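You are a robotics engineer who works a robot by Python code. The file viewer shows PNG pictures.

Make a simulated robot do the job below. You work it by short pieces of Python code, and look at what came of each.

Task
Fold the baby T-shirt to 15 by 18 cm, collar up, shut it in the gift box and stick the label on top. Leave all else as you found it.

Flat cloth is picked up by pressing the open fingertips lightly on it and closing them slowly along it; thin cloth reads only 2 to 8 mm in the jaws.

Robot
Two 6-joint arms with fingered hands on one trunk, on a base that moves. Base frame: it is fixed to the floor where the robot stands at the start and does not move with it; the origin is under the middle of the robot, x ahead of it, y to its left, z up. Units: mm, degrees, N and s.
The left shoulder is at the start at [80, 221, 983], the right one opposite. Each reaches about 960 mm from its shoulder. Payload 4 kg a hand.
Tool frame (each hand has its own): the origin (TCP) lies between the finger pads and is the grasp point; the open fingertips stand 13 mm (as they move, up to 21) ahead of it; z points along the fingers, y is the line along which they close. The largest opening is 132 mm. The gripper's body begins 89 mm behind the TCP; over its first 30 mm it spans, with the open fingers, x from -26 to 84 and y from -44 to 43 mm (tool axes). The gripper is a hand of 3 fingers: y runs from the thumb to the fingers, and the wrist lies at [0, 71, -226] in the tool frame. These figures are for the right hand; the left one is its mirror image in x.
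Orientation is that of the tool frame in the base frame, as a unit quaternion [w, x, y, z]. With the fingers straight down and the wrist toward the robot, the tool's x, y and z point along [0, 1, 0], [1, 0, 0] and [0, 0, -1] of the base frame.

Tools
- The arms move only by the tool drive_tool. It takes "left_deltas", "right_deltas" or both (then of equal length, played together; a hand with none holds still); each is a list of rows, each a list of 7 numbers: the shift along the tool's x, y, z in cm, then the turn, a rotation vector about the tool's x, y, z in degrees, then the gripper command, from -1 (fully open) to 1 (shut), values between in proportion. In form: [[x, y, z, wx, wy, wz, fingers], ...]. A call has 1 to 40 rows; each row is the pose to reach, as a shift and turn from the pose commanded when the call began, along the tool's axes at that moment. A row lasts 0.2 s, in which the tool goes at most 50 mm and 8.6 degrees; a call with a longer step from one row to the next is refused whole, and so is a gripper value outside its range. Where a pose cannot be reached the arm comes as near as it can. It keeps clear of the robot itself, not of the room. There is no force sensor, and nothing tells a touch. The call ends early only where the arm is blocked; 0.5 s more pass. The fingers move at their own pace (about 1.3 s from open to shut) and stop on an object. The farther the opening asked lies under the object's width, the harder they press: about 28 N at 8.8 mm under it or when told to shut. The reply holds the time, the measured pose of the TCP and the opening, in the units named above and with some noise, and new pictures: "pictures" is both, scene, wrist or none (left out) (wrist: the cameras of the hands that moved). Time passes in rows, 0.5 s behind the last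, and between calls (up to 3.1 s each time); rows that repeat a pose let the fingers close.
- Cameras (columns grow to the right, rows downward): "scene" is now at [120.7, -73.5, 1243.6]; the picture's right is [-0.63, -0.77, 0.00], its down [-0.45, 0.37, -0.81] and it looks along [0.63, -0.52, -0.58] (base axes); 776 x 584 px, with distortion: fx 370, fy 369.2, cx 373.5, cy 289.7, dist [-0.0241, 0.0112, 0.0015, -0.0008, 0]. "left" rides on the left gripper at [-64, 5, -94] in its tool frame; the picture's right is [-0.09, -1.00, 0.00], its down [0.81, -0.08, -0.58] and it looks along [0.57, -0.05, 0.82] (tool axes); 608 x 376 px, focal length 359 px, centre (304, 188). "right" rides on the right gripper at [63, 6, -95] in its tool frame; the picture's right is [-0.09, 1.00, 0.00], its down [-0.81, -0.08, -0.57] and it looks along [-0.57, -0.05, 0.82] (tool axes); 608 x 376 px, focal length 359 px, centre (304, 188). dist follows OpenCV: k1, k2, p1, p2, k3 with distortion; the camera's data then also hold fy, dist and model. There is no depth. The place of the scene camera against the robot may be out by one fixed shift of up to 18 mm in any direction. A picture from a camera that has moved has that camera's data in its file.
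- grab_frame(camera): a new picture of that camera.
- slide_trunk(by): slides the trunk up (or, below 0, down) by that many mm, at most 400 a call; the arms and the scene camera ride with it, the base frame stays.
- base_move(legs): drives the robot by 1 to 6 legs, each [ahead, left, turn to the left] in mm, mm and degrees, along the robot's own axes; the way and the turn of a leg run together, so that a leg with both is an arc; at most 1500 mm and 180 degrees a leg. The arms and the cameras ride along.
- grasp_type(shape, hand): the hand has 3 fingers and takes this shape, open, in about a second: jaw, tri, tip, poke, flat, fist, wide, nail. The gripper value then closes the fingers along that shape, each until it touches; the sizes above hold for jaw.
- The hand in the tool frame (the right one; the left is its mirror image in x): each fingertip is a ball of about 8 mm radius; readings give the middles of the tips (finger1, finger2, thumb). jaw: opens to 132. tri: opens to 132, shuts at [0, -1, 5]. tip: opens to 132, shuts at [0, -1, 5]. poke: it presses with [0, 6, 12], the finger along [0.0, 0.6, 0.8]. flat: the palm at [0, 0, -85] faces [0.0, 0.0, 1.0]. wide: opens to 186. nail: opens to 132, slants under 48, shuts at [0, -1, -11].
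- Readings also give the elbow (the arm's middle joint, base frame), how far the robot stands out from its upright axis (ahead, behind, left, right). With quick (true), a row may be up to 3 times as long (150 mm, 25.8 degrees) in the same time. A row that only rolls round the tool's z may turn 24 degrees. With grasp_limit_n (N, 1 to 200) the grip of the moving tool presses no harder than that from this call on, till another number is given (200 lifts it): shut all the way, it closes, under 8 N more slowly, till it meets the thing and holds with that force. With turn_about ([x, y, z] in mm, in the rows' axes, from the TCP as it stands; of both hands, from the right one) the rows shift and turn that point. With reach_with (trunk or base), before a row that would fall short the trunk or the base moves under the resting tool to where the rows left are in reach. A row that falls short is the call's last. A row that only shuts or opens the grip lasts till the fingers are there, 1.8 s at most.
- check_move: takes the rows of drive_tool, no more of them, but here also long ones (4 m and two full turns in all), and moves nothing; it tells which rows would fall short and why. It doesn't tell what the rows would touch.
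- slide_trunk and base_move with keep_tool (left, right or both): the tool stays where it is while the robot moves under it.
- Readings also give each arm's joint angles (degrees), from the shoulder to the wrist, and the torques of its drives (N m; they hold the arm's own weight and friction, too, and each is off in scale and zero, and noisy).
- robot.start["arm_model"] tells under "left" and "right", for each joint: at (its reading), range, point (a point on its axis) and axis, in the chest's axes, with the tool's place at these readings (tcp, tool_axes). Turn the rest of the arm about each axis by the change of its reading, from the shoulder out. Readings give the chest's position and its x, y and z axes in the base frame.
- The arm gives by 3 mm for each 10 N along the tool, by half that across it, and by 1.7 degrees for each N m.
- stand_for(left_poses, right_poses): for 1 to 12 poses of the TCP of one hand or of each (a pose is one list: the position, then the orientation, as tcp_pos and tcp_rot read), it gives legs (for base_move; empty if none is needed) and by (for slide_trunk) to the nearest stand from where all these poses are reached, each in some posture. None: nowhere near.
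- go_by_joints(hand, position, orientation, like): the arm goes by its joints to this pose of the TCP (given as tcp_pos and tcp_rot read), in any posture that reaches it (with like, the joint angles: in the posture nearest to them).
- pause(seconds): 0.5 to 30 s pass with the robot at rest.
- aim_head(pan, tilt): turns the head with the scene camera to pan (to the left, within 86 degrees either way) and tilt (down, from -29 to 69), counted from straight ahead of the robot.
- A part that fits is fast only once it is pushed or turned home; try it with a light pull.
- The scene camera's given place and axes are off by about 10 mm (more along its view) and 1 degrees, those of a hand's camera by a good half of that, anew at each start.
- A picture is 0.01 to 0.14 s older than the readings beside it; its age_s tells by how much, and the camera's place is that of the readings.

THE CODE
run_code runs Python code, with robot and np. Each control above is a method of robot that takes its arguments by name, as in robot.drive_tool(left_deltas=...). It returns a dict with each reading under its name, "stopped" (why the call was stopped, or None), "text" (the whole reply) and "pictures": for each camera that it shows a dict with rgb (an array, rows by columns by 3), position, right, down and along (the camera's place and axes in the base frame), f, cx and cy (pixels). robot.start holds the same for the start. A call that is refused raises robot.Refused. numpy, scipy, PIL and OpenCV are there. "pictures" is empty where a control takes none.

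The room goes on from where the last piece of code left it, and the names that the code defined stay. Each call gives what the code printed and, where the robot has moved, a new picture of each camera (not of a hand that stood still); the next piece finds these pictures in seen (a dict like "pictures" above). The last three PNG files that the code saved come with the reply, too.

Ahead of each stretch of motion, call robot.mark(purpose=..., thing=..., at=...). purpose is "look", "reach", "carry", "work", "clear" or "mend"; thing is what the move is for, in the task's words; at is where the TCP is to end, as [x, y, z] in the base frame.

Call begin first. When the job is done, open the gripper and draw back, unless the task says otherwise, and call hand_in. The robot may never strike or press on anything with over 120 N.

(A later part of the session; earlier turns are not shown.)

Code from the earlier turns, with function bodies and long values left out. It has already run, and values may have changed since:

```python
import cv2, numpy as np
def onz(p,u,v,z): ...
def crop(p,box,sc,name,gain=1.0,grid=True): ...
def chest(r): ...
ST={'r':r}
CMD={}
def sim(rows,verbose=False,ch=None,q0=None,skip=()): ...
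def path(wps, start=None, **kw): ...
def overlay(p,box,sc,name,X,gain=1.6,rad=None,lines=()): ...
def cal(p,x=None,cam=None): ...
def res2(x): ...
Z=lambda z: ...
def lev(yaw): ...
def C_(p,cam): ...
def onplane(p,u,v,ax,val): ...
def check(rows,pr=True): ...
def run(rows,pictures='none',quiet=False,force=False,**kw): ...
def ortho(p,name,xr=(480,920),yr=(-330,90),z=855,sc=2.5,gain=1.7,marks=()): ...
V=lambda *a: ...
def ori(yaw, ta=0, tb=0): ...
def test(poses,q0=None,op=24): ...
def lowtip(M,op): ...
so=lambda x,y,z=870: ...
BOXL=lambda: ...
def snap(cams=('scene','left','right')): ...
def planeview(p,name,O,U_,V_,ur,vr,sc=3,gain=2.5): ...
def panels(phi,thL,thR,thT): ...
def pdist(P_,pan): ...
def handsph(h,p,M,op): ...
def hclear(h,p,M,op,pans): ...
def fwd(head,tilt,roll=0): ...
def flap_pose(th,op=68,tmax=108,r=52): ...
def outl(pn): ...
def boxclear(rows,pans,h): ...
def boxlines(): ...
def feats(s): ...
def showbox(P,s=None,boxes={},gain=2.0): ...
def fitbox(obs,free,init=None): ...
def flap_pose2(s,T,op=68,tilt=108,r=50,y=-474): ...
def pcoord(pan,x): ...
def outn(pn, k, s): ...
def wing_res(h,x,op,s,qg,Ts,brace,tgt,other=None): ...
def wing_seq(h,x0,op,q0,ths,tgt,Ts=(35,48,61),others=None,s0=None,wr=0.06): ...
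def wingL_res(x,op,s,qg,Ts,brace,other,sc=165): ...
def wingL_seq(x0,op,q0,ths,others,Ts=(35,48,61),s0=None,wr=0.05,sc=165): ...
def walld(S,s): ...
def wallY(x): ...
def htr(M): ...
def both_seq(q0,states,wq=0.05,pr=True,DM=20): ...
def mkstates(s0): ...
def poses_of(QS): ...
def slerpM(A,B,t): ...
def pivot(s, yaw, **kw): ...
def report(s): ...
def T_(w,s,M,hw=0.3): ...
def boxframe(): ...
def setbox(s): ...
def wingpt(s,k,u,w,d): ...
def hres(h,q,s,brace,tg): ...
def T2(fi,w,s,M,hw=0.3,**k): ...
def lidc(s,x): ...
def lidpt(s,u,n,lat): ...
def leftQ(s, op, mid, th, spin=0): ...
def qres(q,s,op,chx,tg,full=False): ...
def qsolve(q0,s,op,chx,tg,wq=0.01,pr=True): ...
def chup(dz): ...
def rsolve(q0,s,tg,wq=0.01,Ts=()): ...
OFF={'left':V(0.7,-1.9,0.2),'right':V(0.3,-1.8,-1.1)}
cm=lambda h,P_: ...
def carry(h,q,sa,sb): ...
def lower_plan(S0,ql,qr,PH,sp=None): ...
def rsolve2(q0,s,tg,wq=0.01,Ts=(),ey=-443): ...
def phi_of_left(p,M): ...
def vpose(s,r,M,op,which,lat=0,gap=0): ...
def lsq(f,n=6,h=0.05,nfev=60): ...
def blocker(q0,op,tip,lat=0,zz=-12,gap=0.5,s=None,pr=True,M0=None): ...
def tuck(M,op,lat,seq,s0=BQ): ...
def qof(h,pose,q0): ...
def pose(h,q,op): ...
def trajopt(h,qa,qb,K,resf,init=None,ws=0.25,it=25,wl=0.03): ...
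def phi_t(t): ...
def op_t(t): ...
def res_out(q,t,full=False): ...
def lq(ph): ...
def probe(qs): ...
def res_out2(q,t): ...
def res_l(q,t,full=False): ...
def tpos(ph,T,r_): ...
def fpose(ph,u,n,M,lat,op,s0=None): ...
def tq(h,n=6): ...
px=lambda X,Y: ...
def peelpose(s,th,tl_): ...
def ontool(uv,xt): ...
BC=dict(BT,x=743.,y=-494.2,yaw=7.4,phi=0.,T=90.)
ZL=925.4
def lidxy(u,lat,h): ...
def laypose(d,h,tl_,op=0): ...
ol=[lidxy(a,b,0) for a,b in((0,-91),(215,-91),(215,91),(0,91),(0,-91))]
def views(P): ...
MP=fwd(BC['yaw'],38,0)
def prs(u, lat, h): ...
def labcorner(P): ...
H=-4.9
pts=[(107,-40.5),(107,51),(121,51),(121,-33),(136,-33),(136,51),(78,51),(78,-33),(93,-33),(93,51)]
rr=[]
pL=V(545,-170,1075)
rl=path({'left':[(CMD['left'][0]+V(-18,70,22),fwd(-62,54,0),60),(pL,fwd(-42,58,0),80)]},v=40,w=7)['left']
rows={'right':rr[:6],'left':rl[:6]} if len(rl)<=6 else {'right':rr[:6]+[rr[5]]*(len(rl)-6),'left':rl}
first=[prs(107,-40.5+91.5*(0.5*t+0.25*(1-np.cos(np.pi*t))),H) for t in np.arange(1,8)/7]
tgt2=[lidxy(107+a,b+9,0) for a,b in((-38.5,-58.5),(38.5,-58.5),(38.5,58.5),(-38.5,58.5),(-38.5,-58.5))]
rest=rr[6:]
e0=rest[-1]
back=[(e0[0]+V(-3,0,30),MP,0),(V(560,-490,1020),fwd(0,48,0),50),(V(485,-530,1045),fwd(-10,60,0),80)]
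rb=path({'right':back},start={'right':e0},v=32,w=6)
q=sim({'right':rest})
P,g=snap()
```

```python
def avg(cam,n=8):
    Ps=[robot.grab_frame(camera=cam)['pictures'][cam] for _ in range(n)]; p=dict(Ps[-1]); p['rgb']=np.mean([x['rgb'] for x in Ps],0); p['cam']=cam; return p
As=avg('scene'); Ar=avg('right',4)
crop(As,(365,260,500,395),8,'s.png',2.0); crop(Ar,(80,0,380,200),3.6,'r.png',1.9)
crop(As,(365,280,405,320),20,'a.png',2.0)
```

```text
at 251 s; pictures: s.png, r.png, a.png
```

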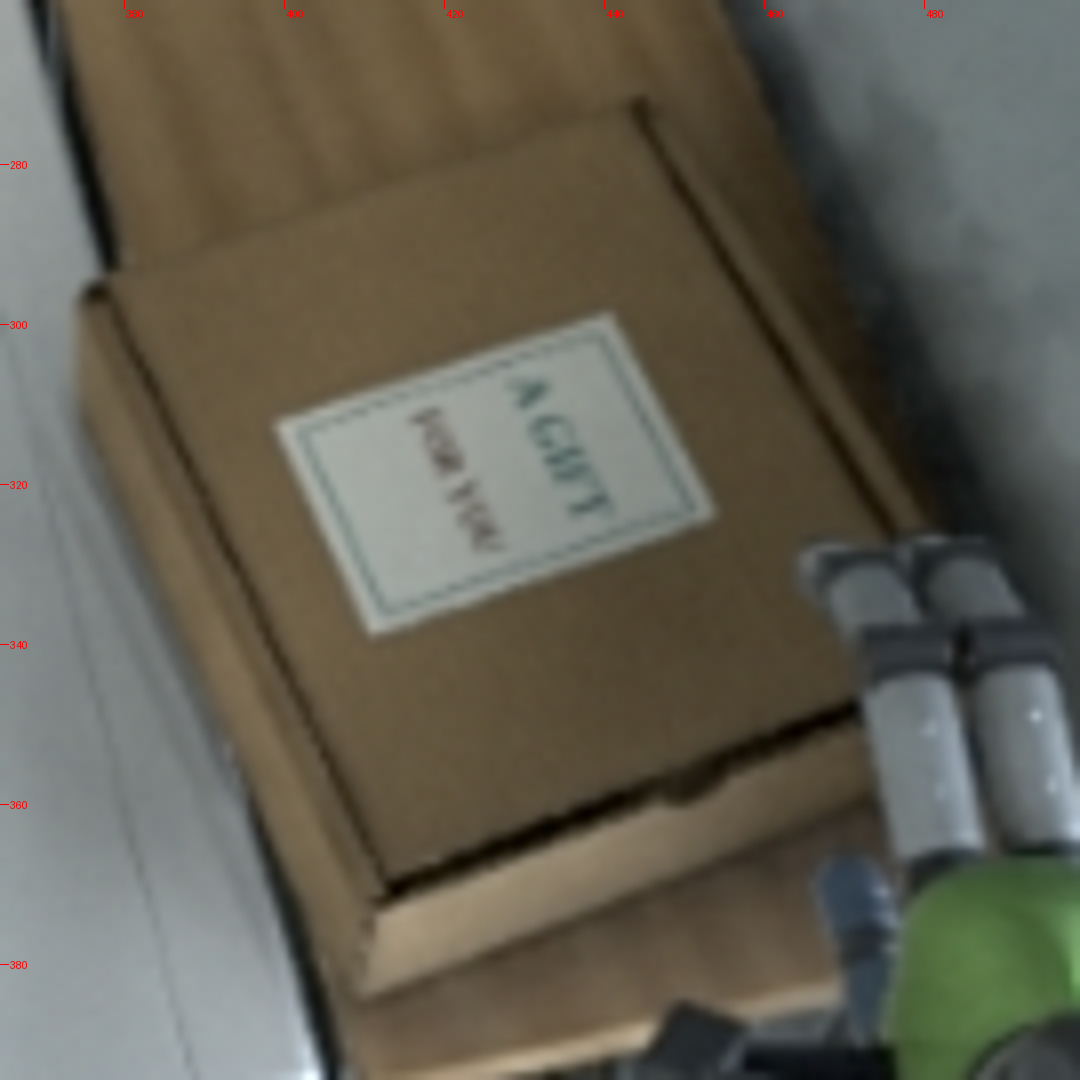

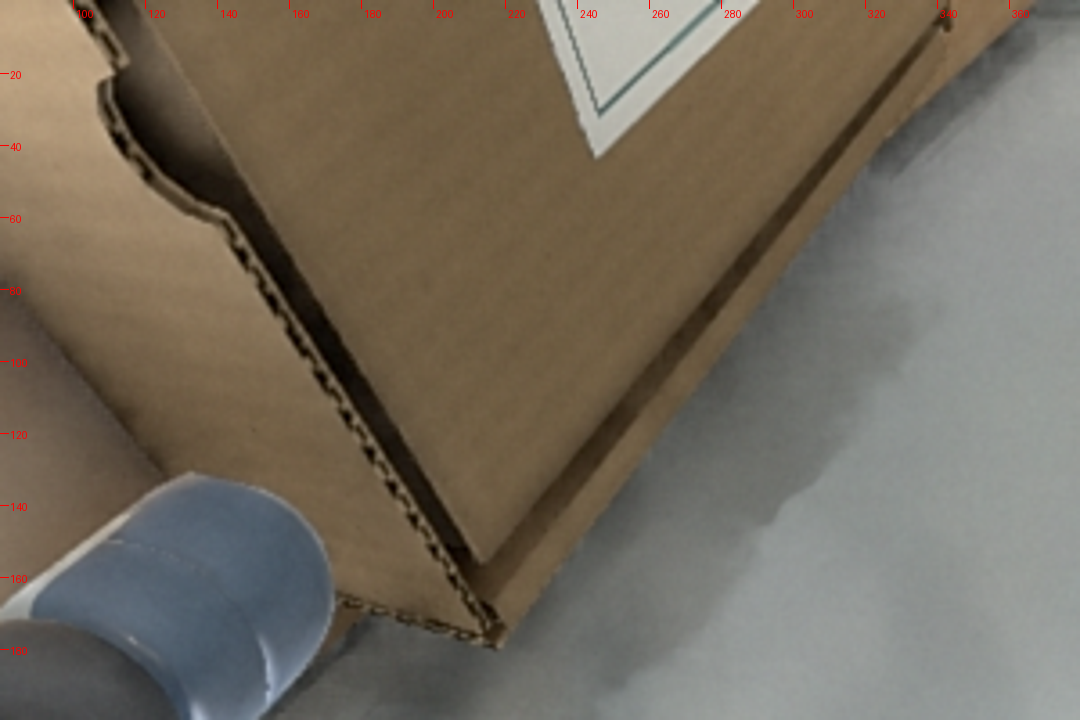

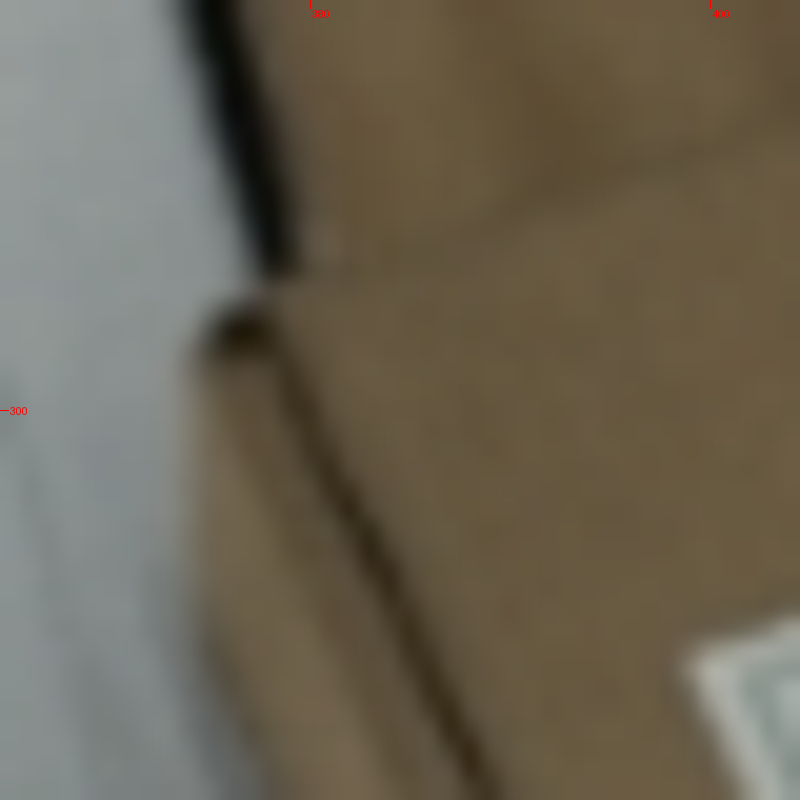

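```python
ch=chest(ST['r'])
wp=[(V(580,-510,1010),fwd(2,46,0),0),prs(84,8,30),prs(78,8,16)]
rows=path({'right':wp},v=30,w=6); q=sim(rows)
for p,M,o in rows['right']:
    S,N=handsph('right',np.array(p)-OFF['right'],M,o); print(round((S[:,2]-S[:,3]).min()-ZL),round(o),end='; ')
robot.mark(purpose='mend',thing='gift box lid',at=[float(x) for x in wp[-1][0]])
r=run(rows); print(r['right_fingertips'])
g=robot.grab_frame(camera='right'); crop(g['pictures']['right'],(0,0,608,376),1.6,'r.png',1.4)
```

```text
n 9 {'err': (np.float64(0.0), 8, 'right'), 'arms': ((221, 'finger-cam'), 5), 'right': ((93, 'fore-rwall'), 4), 'right_m': (7.0, 0)} {'right': [3.0, 2.0, 102.0, -0.0, -106.0, -11.0]}
69 74; 69 58; 69 35; 67 11; 59 0; 47 0; 33 0; 16 0; 9 0; right [ 662.2 -497.5  950.3] off [ 0.5  1.  -0.1] ang 0.2 w 0.0 q [   2.6    1.4  102.5   -0.6 -105.8  -11. ] tq [-0.75, 11.35, 7.88, -0.2, 0.22, 0.07]
t 253.0 chest [115.5, -263.7, 1500.9] stopped None
[[11.6, 7.7, 5.8], [-11.8, 9.0, 4.7], [1.1, -5.8, 3.1]]
at 253 s; pictures: scene, right, r.png
```

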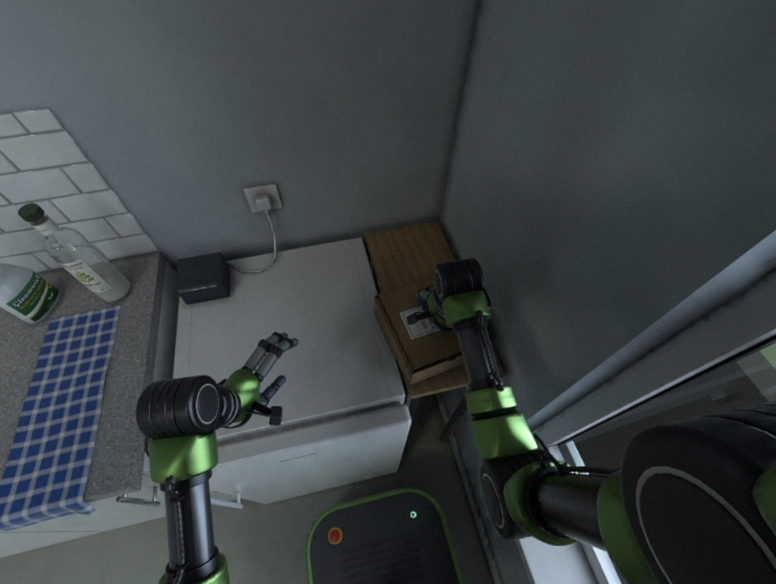

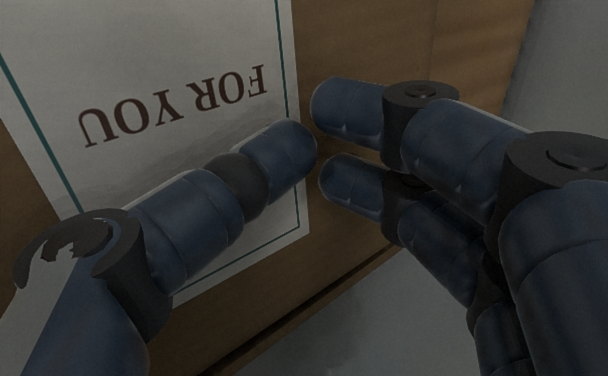

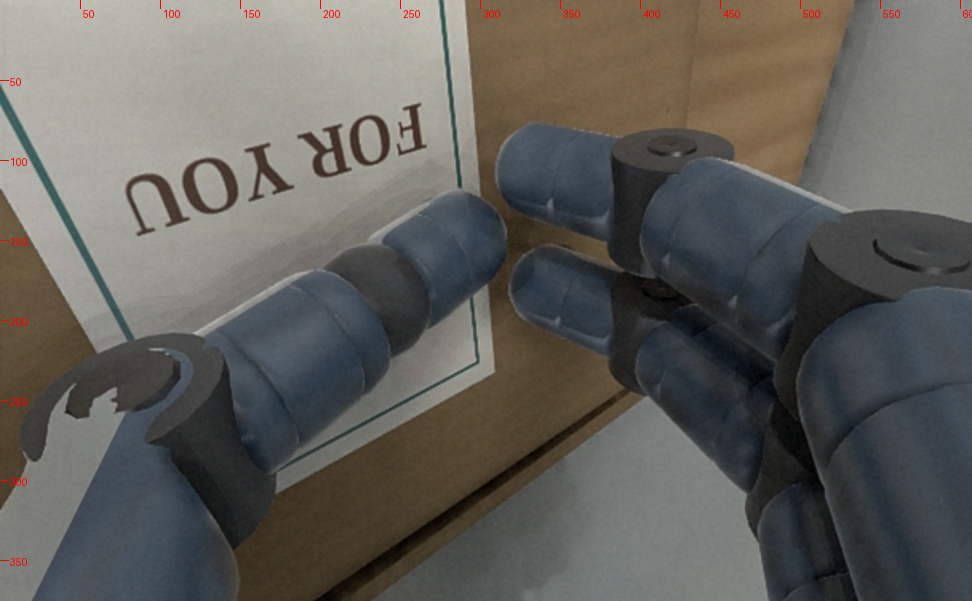

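```python
rows={'right':[prs(78,8,9),prs(78,8,2.5),prs(78,8,-1.5)]}
robot.mark(purpose='mend',thing='gift box lid',at=[float(x) for x in rows['right'][-1][0]])
r=run(rows); print(r['right_fingertips'])
g=robot.grab_frame(camera='right'); crop(g['pictures']['right'],(0,0,608,376),1.6,'r.png',1.4)
```

```text
right [ 661.7 -497.1  934.8] off [0.  1.4 1.9] ang 0.2 w 0.0 q [   2.6    1.   100.2   -0.5 -103.   -10.9] tq [-0.42, 9.16, 6.51, -0.12, 0.0, -0.04]
t 254.3 chest [114.8, -263.6, 1501.0] stopped None
[[11.9, 2.4, 3.9], [-12.2, 3.2, 2.6], [0.0, 2.1, 1.5]]
at 255 s; pictures: scene, right, r.png
```

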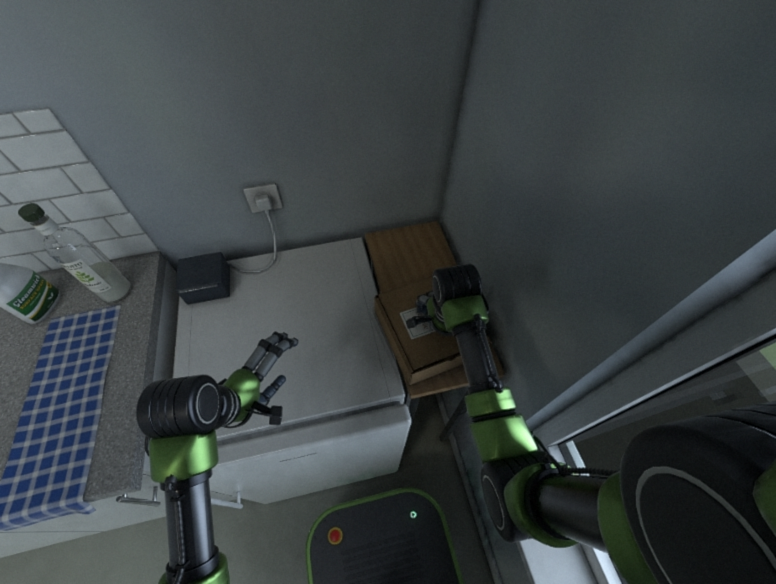

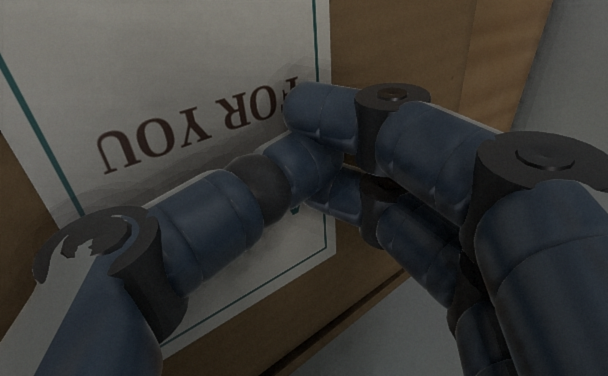

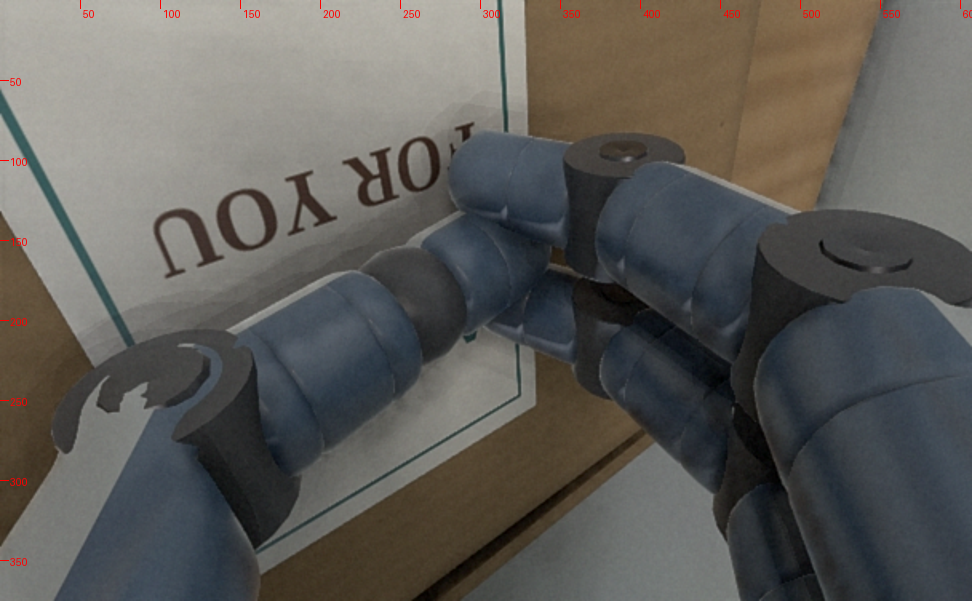

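```python
rows={'right':[prs(79,8,-4.5),prs(83,8,-6.2),prs(89,8,-6.4),prs(95,8,-6.4),prs(100,8,-6.4)]}
robot.mark(purpose='mend',thing='gift box lid',at=[float(x) for x in rows['right'][-1][0]])
r=run(rows); print(r['right_fingertips'])
As=avg('scene'); crop(As,(365,260,500,395),8,'s.png',2.0)
```

```text
right [ 643.3 -499.5  932.2] off [3.4 1.9 4.6] ang 0.7 w 0.0 q [   3.2   -2.1  103.1   -0.4 -102.2  -11.6] tq [-0.06, 1.94, 3.39, -0.61, -1.5, 0.09]
t 256.0 chest [115.2, -263.0, 1500.9] stopped None
[[11.9, 7.9, 6.4], [-12.4, 6.9, 4.3], [0.4, 3.0, 0.8]]
at 256 s; pictures: scene, right, s.png
```

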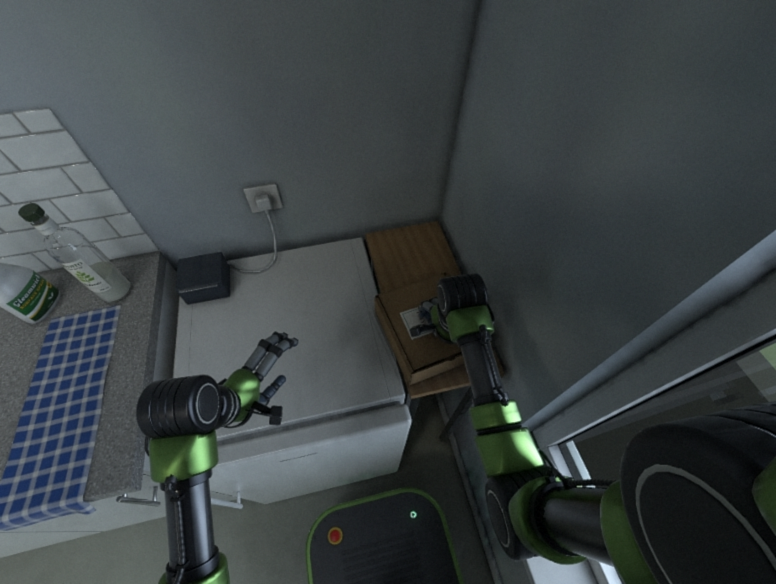

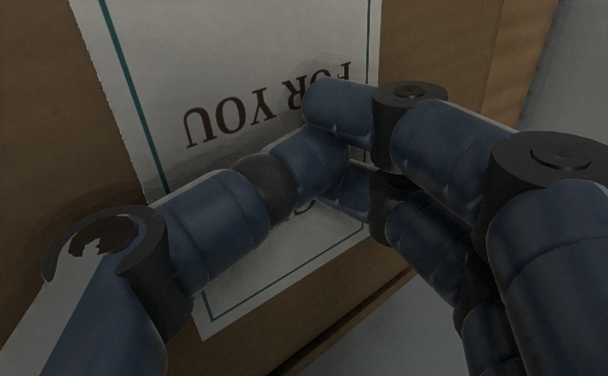

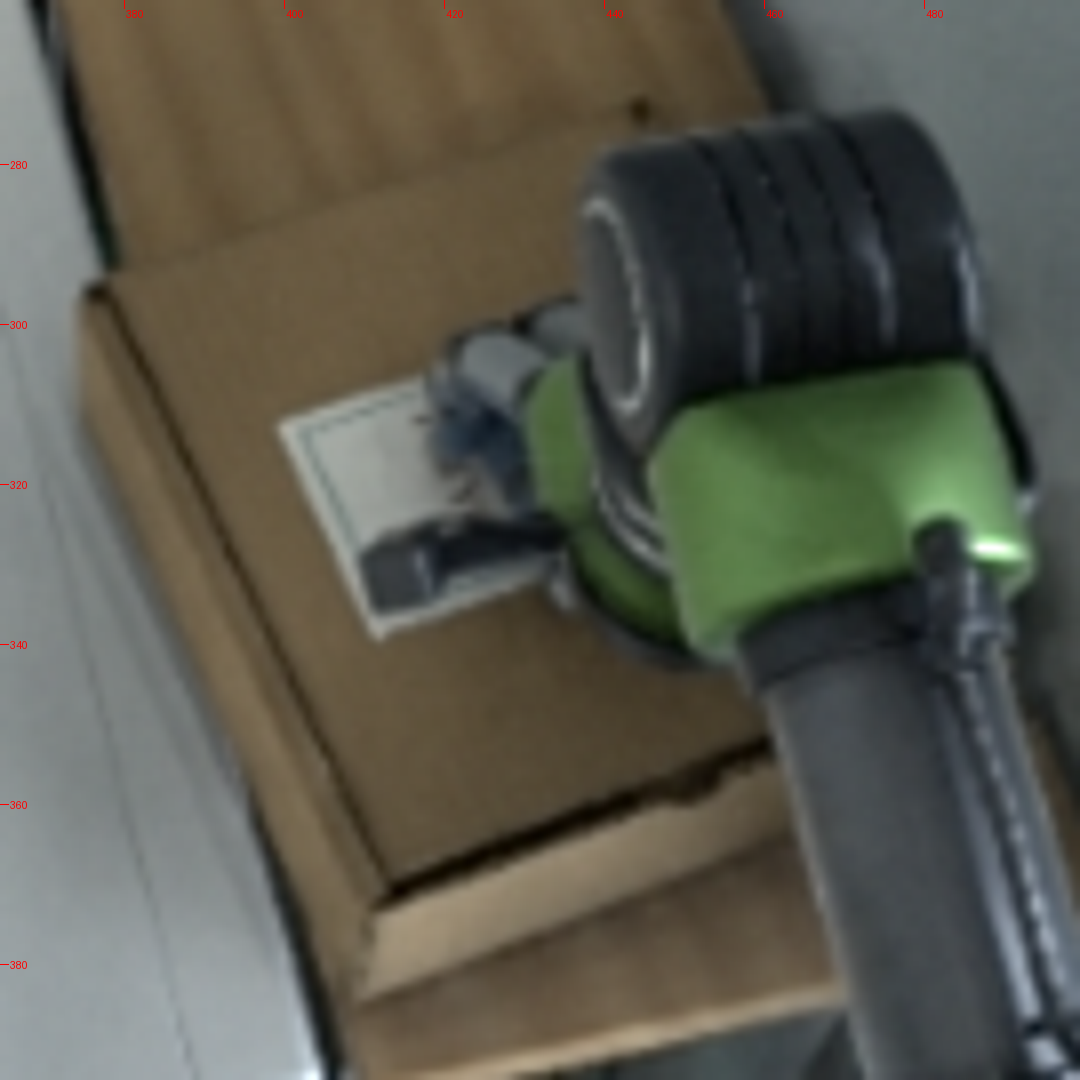

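```python
ch=chest(ST['r'])
sp=lambda X,Y:(365+X/8-.5,260+Y/8-.5)
obs=[(As,'flb',sp(360,1000)),(As,'flt',sp(372,912)),(As,('flb','frb'),sp(780,838)),(As,('flb','blb'),sp(80,410)),(As,('flt','frt'),sp(640,805)),(Ar,'frt',(218,179)),(Ar,('flt','frt'),(98,3)),(Ar,('frt','brt'),(300,68)),(Ar,('flb','frb'),(22,0))]
BF=fitbox(obs,['x','y','yaw'],BC); setbox(BF); o_,B_=boxframe()
cs=cal(As); print('hinge edge',[((onz(cs,*sp(*uv),926.5)-o_)@B_).round(1) for uv in((200,238),(400,170),(600,106))],'crease',[((onz(cs,*sp(*uv),923)-o_)@B_).round(1) for uv in((400,884),(600,800))])
ca=cal(Ar); print('r cam: crease',[((onz(ca,*uv,z)-o_)@B_).round(1) for uv in((213,156),(120,5)) for z in (921,924)],'back',((onz(ca,343,3,926)-o_)@B_).round(1))
```

```text
{'x': 743.4, 'y': -493.1, 'yaw': 7.6, 'phi': 0.0, 'L': 87.0, 'R': 87.0, 'T': 90.0, 'roll': 0.0, 'pitch': 0.0, 'dz': 0.0} [ 0.1  0.5  1.   0.2  0.1  2.   1.1 -0.1 -2.  -2.3 -0.5  2.3]
hinge edge [array([10.2, 63.1,  0.5]), array([10.7, -7.9,  0.5]), array([  9.7, -80.3,   0.5])] crease [array([-211.2,   93.7,   -3. ]), array([-209.3,   29.8,   -3. ])]
r cam: crease [array([-209.6,  -92. ,   -5. ]), array([-211.4,  -89.2,   -2. ]), array([-208.7,   12.8,   -5. ]), array([-210.6,   13.8,   -2. ])] back [  5.4 -96.7   0. ]
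at 256 s; pictures: none, as the robot has not moved
```

```python
MB=fwd(-89,44,16); MF=fwd(4,63,0)
def lb(x,lat=42,z=-13,op=54): return (o_+B_@V(x,lat,z)-MB@V(0,-(op/2+8.3),4.6)+OFF['left']*V(0.5,0.5,1),MB,op)
def rf(x,lat=42,z=-20): return (o_+B_@V(x,lat,z)-MF@V(0,2,3.3)+OFF['right'],MF,0)
wl=[(V(650,-300,1050),fwd(-64,50,8),66),(lb(24,75,55)[0],fwd(-84,44,15),54),lb(22,50,10),lb(21)]
p0=CMD['right'][0]
wr=[(p0+V(-2,2,26),MP,0),(V(530,-482,975),fwd(5,54,0),0),rf(-243,42,8),rf(-229)]
rows=path({'left':wl,'right':wr},v=34,w=6); q=sim(rows); print(check(rows))
sF=dict(BF,x=BF['x']+5); pn=setbox(sF)
for h in rows:
    out=[]
    for p,M,o in rows[h]:
        S,N=handsph(h,np.array(p)-OFF[h],M,o)
        if h=='right': S[:,:3]=np.where(np.isin(N,['f1tip','f2tip','thtip'])[:,None],np.array(p)-OFF[h]+M@V(0,2,3.3),S[:,:3])
        s_=sF if h=='left' else BF; out.append((round(min(walld(S,s_).min(),(pdist(S[:,:3],setbox(s_)['lid'])-S[:,3]).min())),round((S[:,2]-S[:,3]).min()-850)))
    print(h,out)
setbox(BF)
```

```text
n 16 {'err': (np.float64(0.0), 15, 'right'), 'arms': ((104, 'finger-finger'), 8), 'left': ((137, 'cam-fridge'), 15), 'left_m': (9.6, 4), 'right': ((91, 'cam-fridge'), 15), 'right_m': (8.6, 5)} {'left': [-30.0, 47.0, 29.0, -1.0, -64.0, -69.0], 'right': [4.0, -34.0, 114.0, 4.0, -57.0, -10.0]}
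True
left [(269, 173), (251, 171), (227, 169), (203, 166), (179, 162), (154, 159), (130, 154), (107, 150), (86, 146), (69, 140), (57, 133), (49, 124), (28, 101), (8, 77), (5, 59), (5, 55)]
right [(-10, 63), (-10, 67), (-5, 72), (0, 77), (5, 82), (10, 87), (13, 90), (16, 93), (19, 96), (22, 99), (24, 101), (29, 102), (25, 83), (19, 50), (6, 28), (0, 23)]
at 256 s; pictures: scene
```

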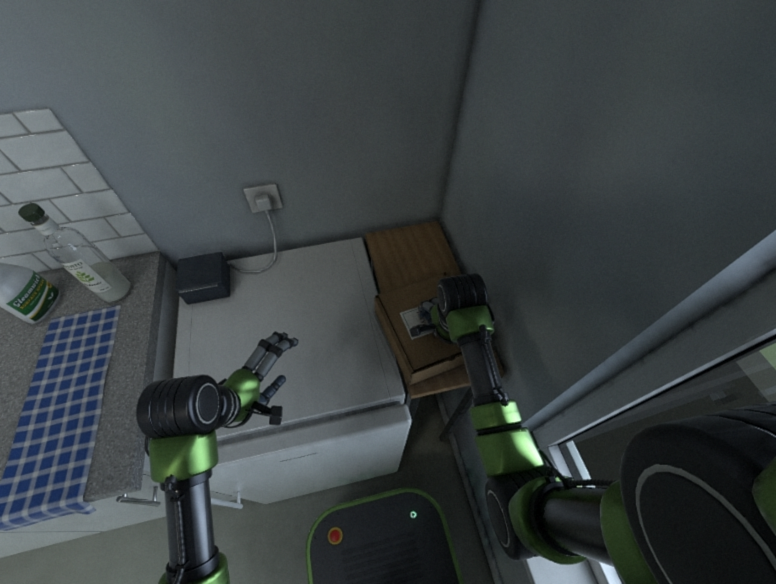

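```python
wr[-1]=rf(-230.5); wr[0]=(p0+V(-12,3,38),fwd(7,42,0),0)
rows=path({'left':wl,'right':wr},v=34,w=6)
robot.mark(purpose='mend',thing='gift box, to square it',at=[float(x) for x in wl[-1][0]])
r=run(rows); print(r['right_fingertips'])
P,g=snap()
showbox(P,BF,boxes={'scene':((350,260,510,400),7)})
```

```text
left [ 749.1 -469.9  939.5] off [-0.6  1.1 -0.6] ang 0.2 w 54.6 q [-30.2  45.1  32.   -1.  -65.6 -69.8] tq [0.54, 22.01, 6.86, 0.15, 0.27, 0.03]
right [ 505.3 -483.5  905.1] off [-0.6  0.7  0.5] ang 0.2 w 0.0 q [  2.8 -35.1 114.3   3.4 -56.3  -9. ] tq [-1.18, -1.16, 7.92, -0.23, 0.49, 0.01]
t 260.6 chest [116.2, -264.9, 1500.9] stopped None
[[11.6, 1.2, 3.9], [-12.0, 1.9, 3.2], [0.0, 2.2, -0.3]]
at 261 s; pictures: scene, right, left, s.png, l.png, r.png
```

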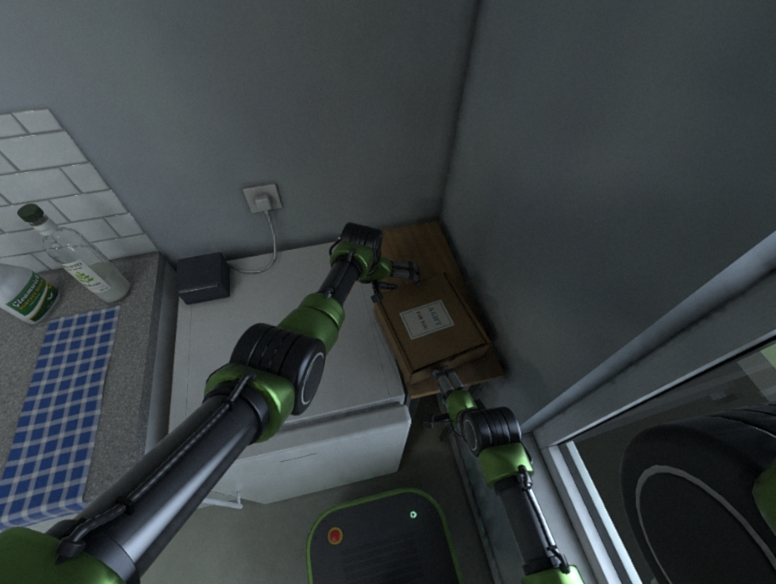

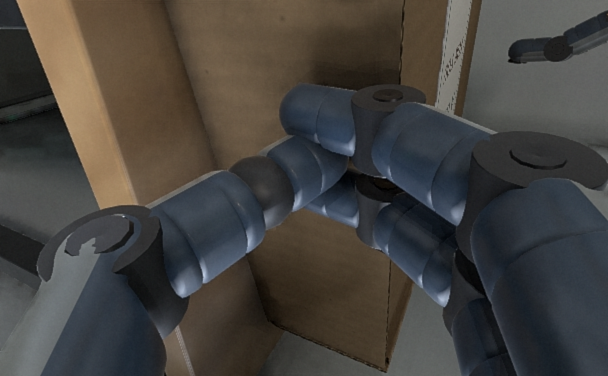

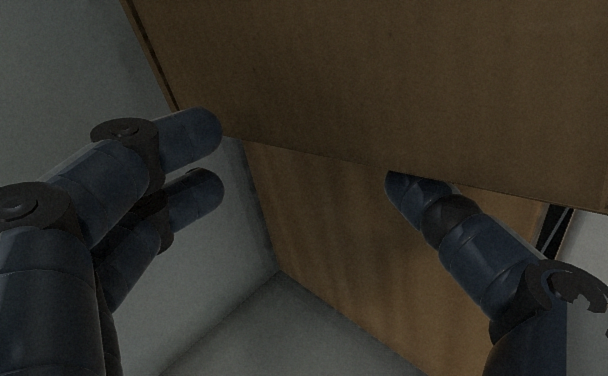

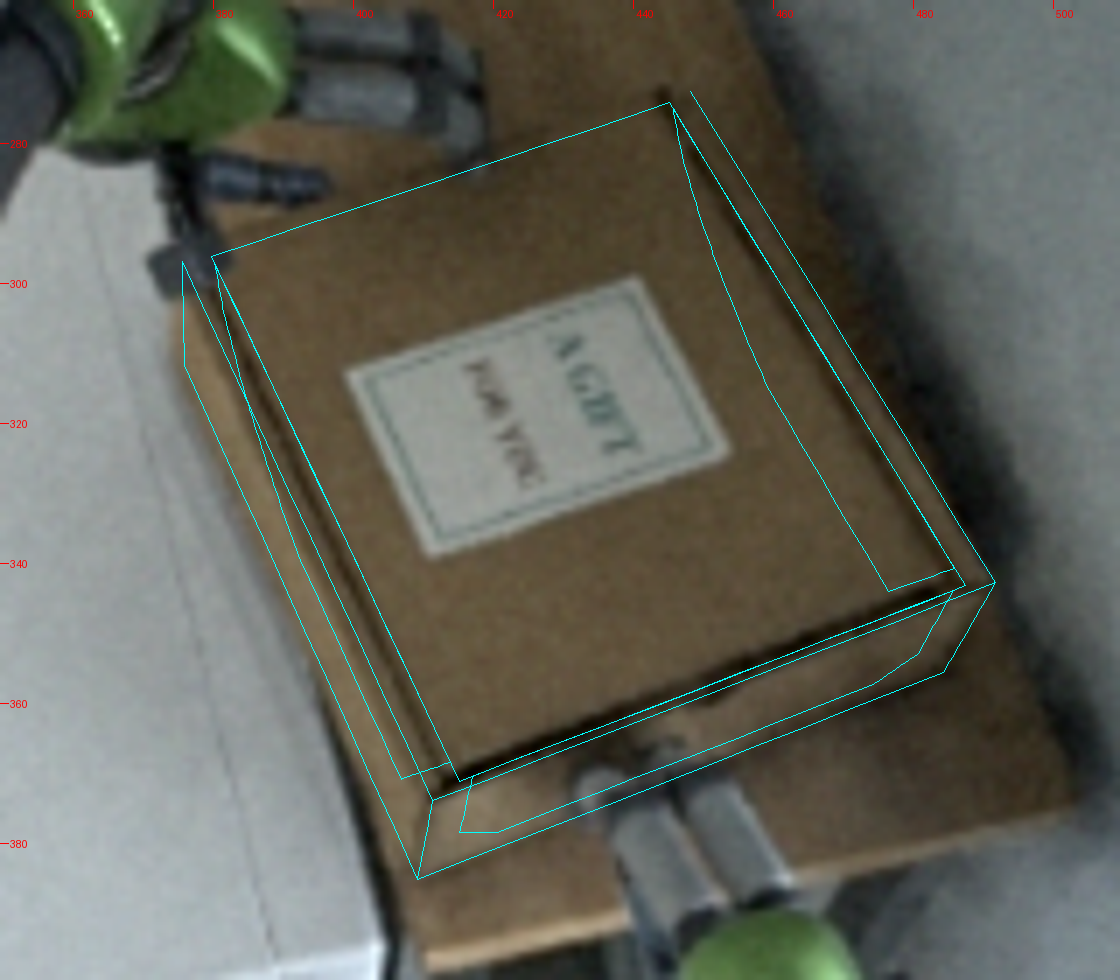

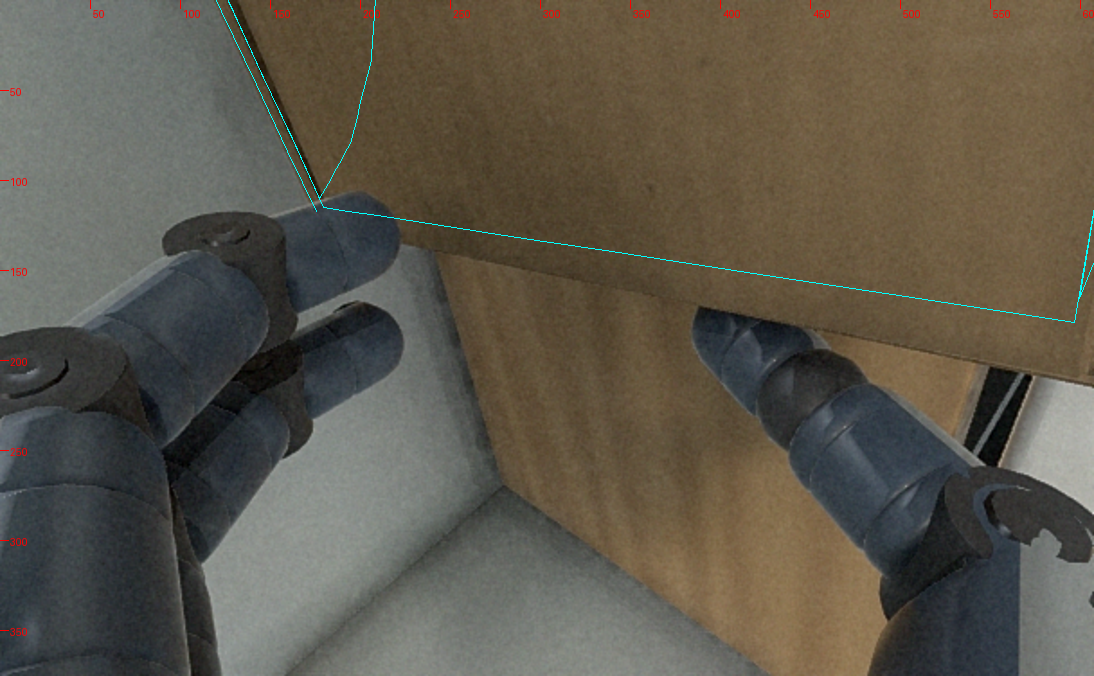

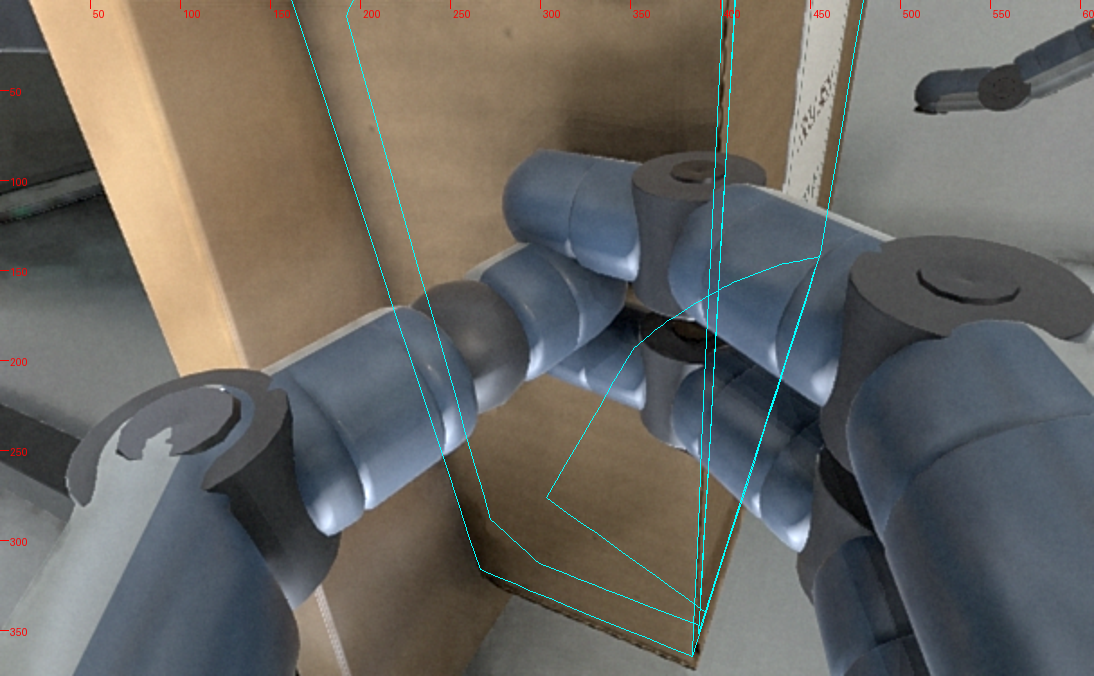

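```python
rows={'left':[lb(18),lb(14.5),lb(11),lb(8.5),lb(7.5)],'right':[rf(-227.5),rf(-225),rf(-223.8),rf(-223.2),rf(-223)]}
robot.mark(purpose='mend',thing='gift box, to square it',at=[float(x) for x in rows['left'][-1][0]])
r=run(rows); print(r['right_fingertips'],r['left_fingertips'])
As=avg('scene'); crop(As,(365,260,500,395),8,'s.png',2.0)
```

```text
left [ 738.  -471.5  941.1] off [1.7 1.3 1. ] ang 0.5 w 55.9 q [-30.9  41.3  39.3  -1.4 -68.7 -69.2] tq [-2.69, 17.58, 5.81, 0.76, -1.02, -0.31]
right [ 510.7 -482.5  905.1] off [-2.6  0.7  0.5] ang 0.2 w 0.0 q [  2.5 -34.3 114.    3.3 -56.9  -8.7] tq [-0.31, 1.38, 8.85, -0.02, 1.21, 0.08]
t 262.0 chest [116.3, -264.9, 1500.8] stopped None
[[11.2, 0.0, 2.0], [-12.0, 1.9, 3.2], [0.0, 2.2, -0.3]] [[-11.2, 34.7, 4.8], [12.3, 35.3, 5.2], [-0.5, -38.4, 4.7]]
at 262 s; pictures: scene, right, left, s.png
```

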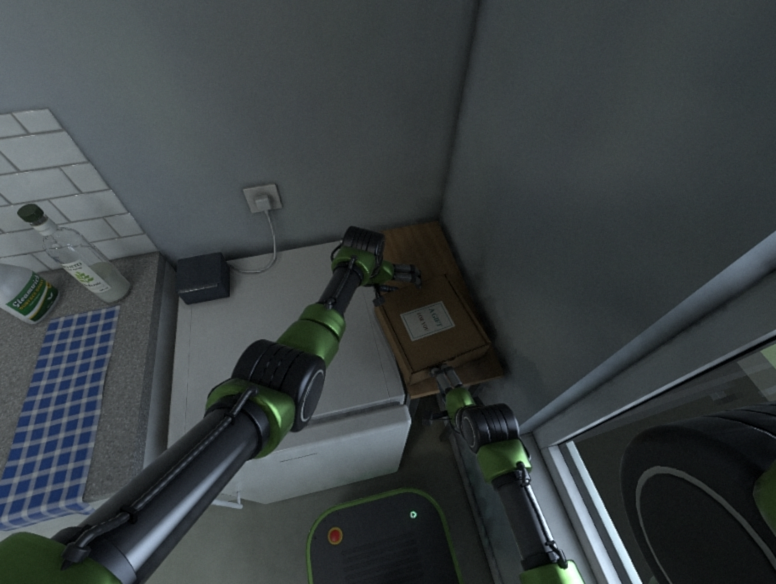

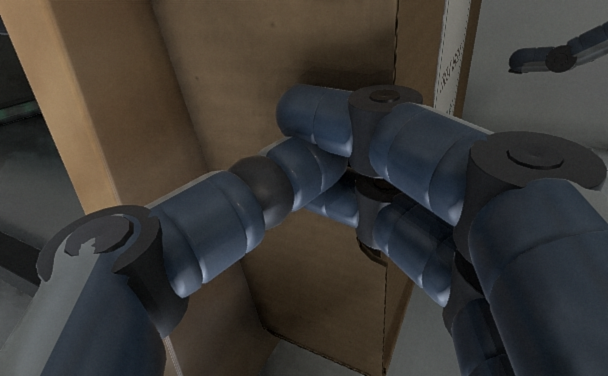

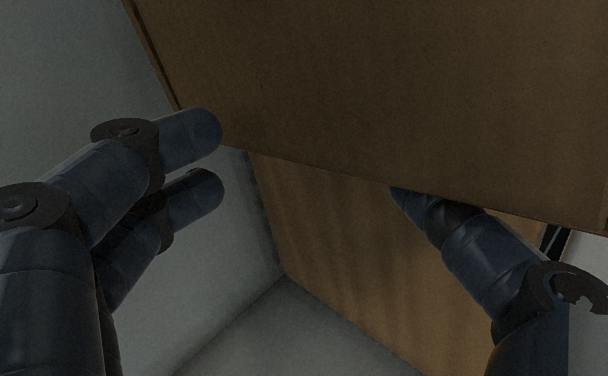

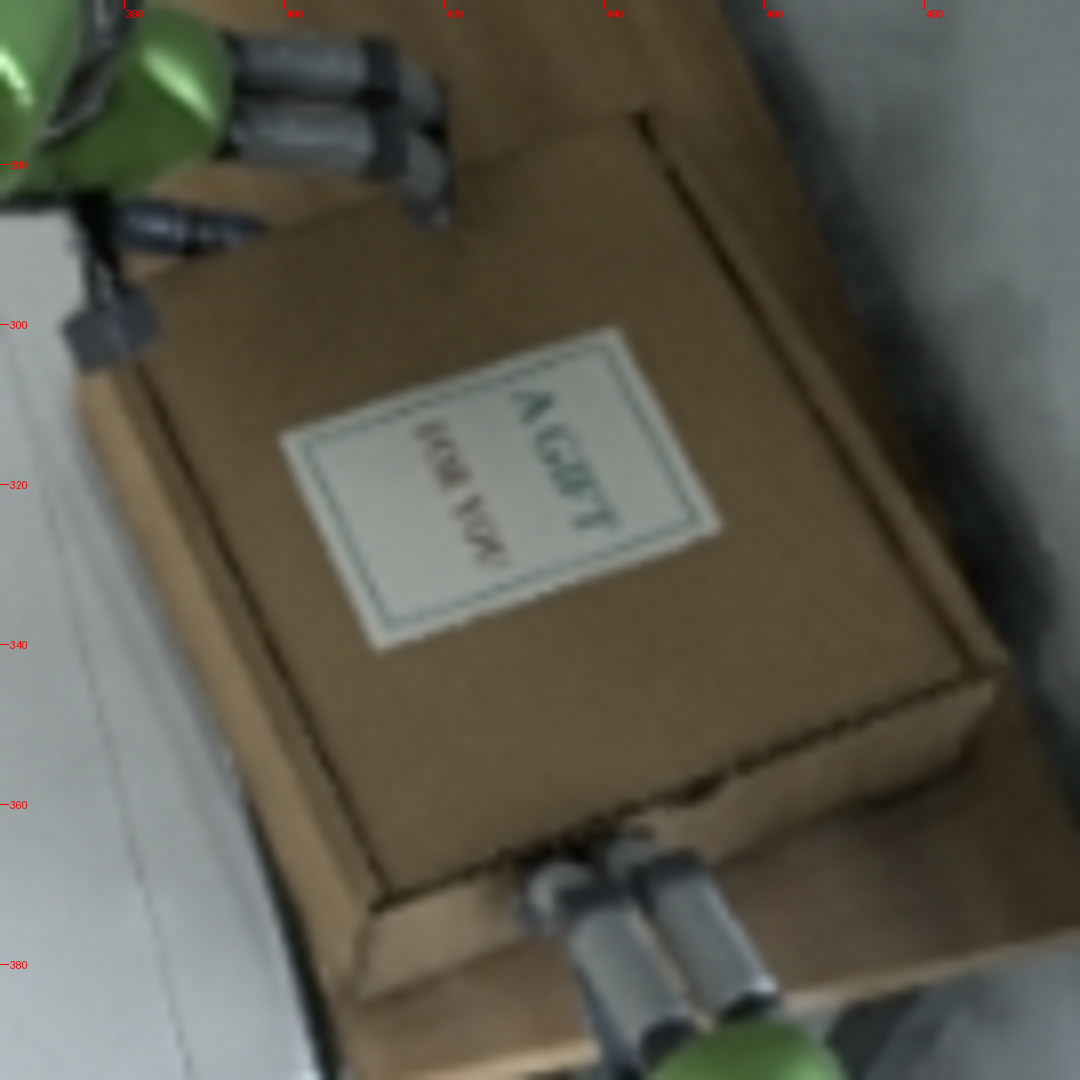

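```python
robot.mark(purpose='mend',thing='gift box, to square it',at=[float(x) for x in lb(5)[0]])
r=run({'left':[lb(6),lb(5)],'right':[rf(-222.6),rf(-222.4)]})
wl=[lb(18),lb(22,52,14),(lb(22,80,58)[0],fwd(-84,44,15),54),(V(650,-300,1050),fwd(-64,50,8),70),(V(560,-190,1075),fwd(-46,58,0),90)]
wr=[rf(-234),(rf(-246,41,0)[0],MF,0),(rf(-256,34,36)[0],fwd(1,63,0),14),(V(478,-510,1005),fwd(-5,62,0),50),(V(480,-530,1045),fwd(-10,61,0),90)]
rows=path({'left':wl,'right':wr},v=34,w=6); q=sim(rows); ok=check(rows)
for h in rows:
    out=[]
    for p,M,o in rows[h]:
        S,N=handsph(h,np.array(p)-OFF[h],M,o); out.append((round(min(walld(S,BF).min(),(pdist(S[:,:3],setbox(BF)['lid'])-S[:,3]).min())),round((S[:,2]-S[:,3]).min()-850)))
    print(h,out)
if ok:
    robot.mark(purpose='clear',thing='gift box',at=[float(x) for x in wr[-1][0]])
    r=run(rows)
    As=avg('scene'); Ar=avg('right',4); crop(As,(365,260,500,395),8,'s.png',2.0); crop(Ar,(80,0,380,200),3.6,'r.png',1.9)
```

```text
left [ 736.5 -471.8  941.3] off [2.7 1.3 1.2] ang 0.7 w 55.8 q [-31.1  40.8  40.3  -1.5 -69.1 -69.1] tq [-3.77, 16.33, 5.3, 1.11, -1.42, -0.48]
right [ 511.1 -482.   905.1] off [-2.8  1.2  0.5] ang 0.3 w 0.0 q [  2.2 -34.2 114.    3.2 -57.1  -8.4] tq [-0.92, 2.7, 9.18, 0.13, 1.65, -0.04]
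t 262.6 chest [116.4, -264.9, 1500.9] stopped None
n 15 {'err': (np.float64(0.0), 14, 'right'), 'arms': ((171, 'cam-finger'), 0), 'left': ((137, 'cam-fridge'), 0), 'left_m': (9.6, 10), 'right': ((91, 'cam-fridge'), 0), 'right_m': (6.0, 14)} {'left': [-7.0, -15.0, 133.0, 11.0, -103.0, -34.0], 'right': [6.0, -41.0, 141.0, -1.0, -80.0, 3.0]}
left [(2, 55), (10, 71), (29, 100), (52, 125), (59, 134), (71, 141), (89, 146), (110, 150), (134, 154), (158, 158), (183, 161), (207, 164), (231, 167), (249, 168), (255, 169)]
right [(-2, 23), (12, 35), (26, 56), (41, 76), (47, 85), (53, 93), (57, 99), (61, 103), (66, 109), (71, 115), (76, 121), (81, 127), (86, 133), (90, 138), (91, 139)]
left [ 559.5 -189.1 1074.3] off [-0.5  0.9 -0.7] ang 0.2 w 87.9 q [  -6.8  -15.3  132.9   11.5 -103.2  -34.5] tq [-0.19, 3.18, 7.26, 0.16, 0.52, 0.07]
right [ 479.7 -528.2 1046.3] off [-0.3  1.8  1.3] ang 0.2 w 90.6 q [  5.7 -40.4 141.3  -1.3 -80.1   3.6] tq [-0.39, -2.62, 8.18, -0.24, 0.52, 0.03]
t 266.9 chest [114.5, -263.7, 1500.9] stopped None
at 267 s; pictures: scene, right, left, s.png, r.png
```

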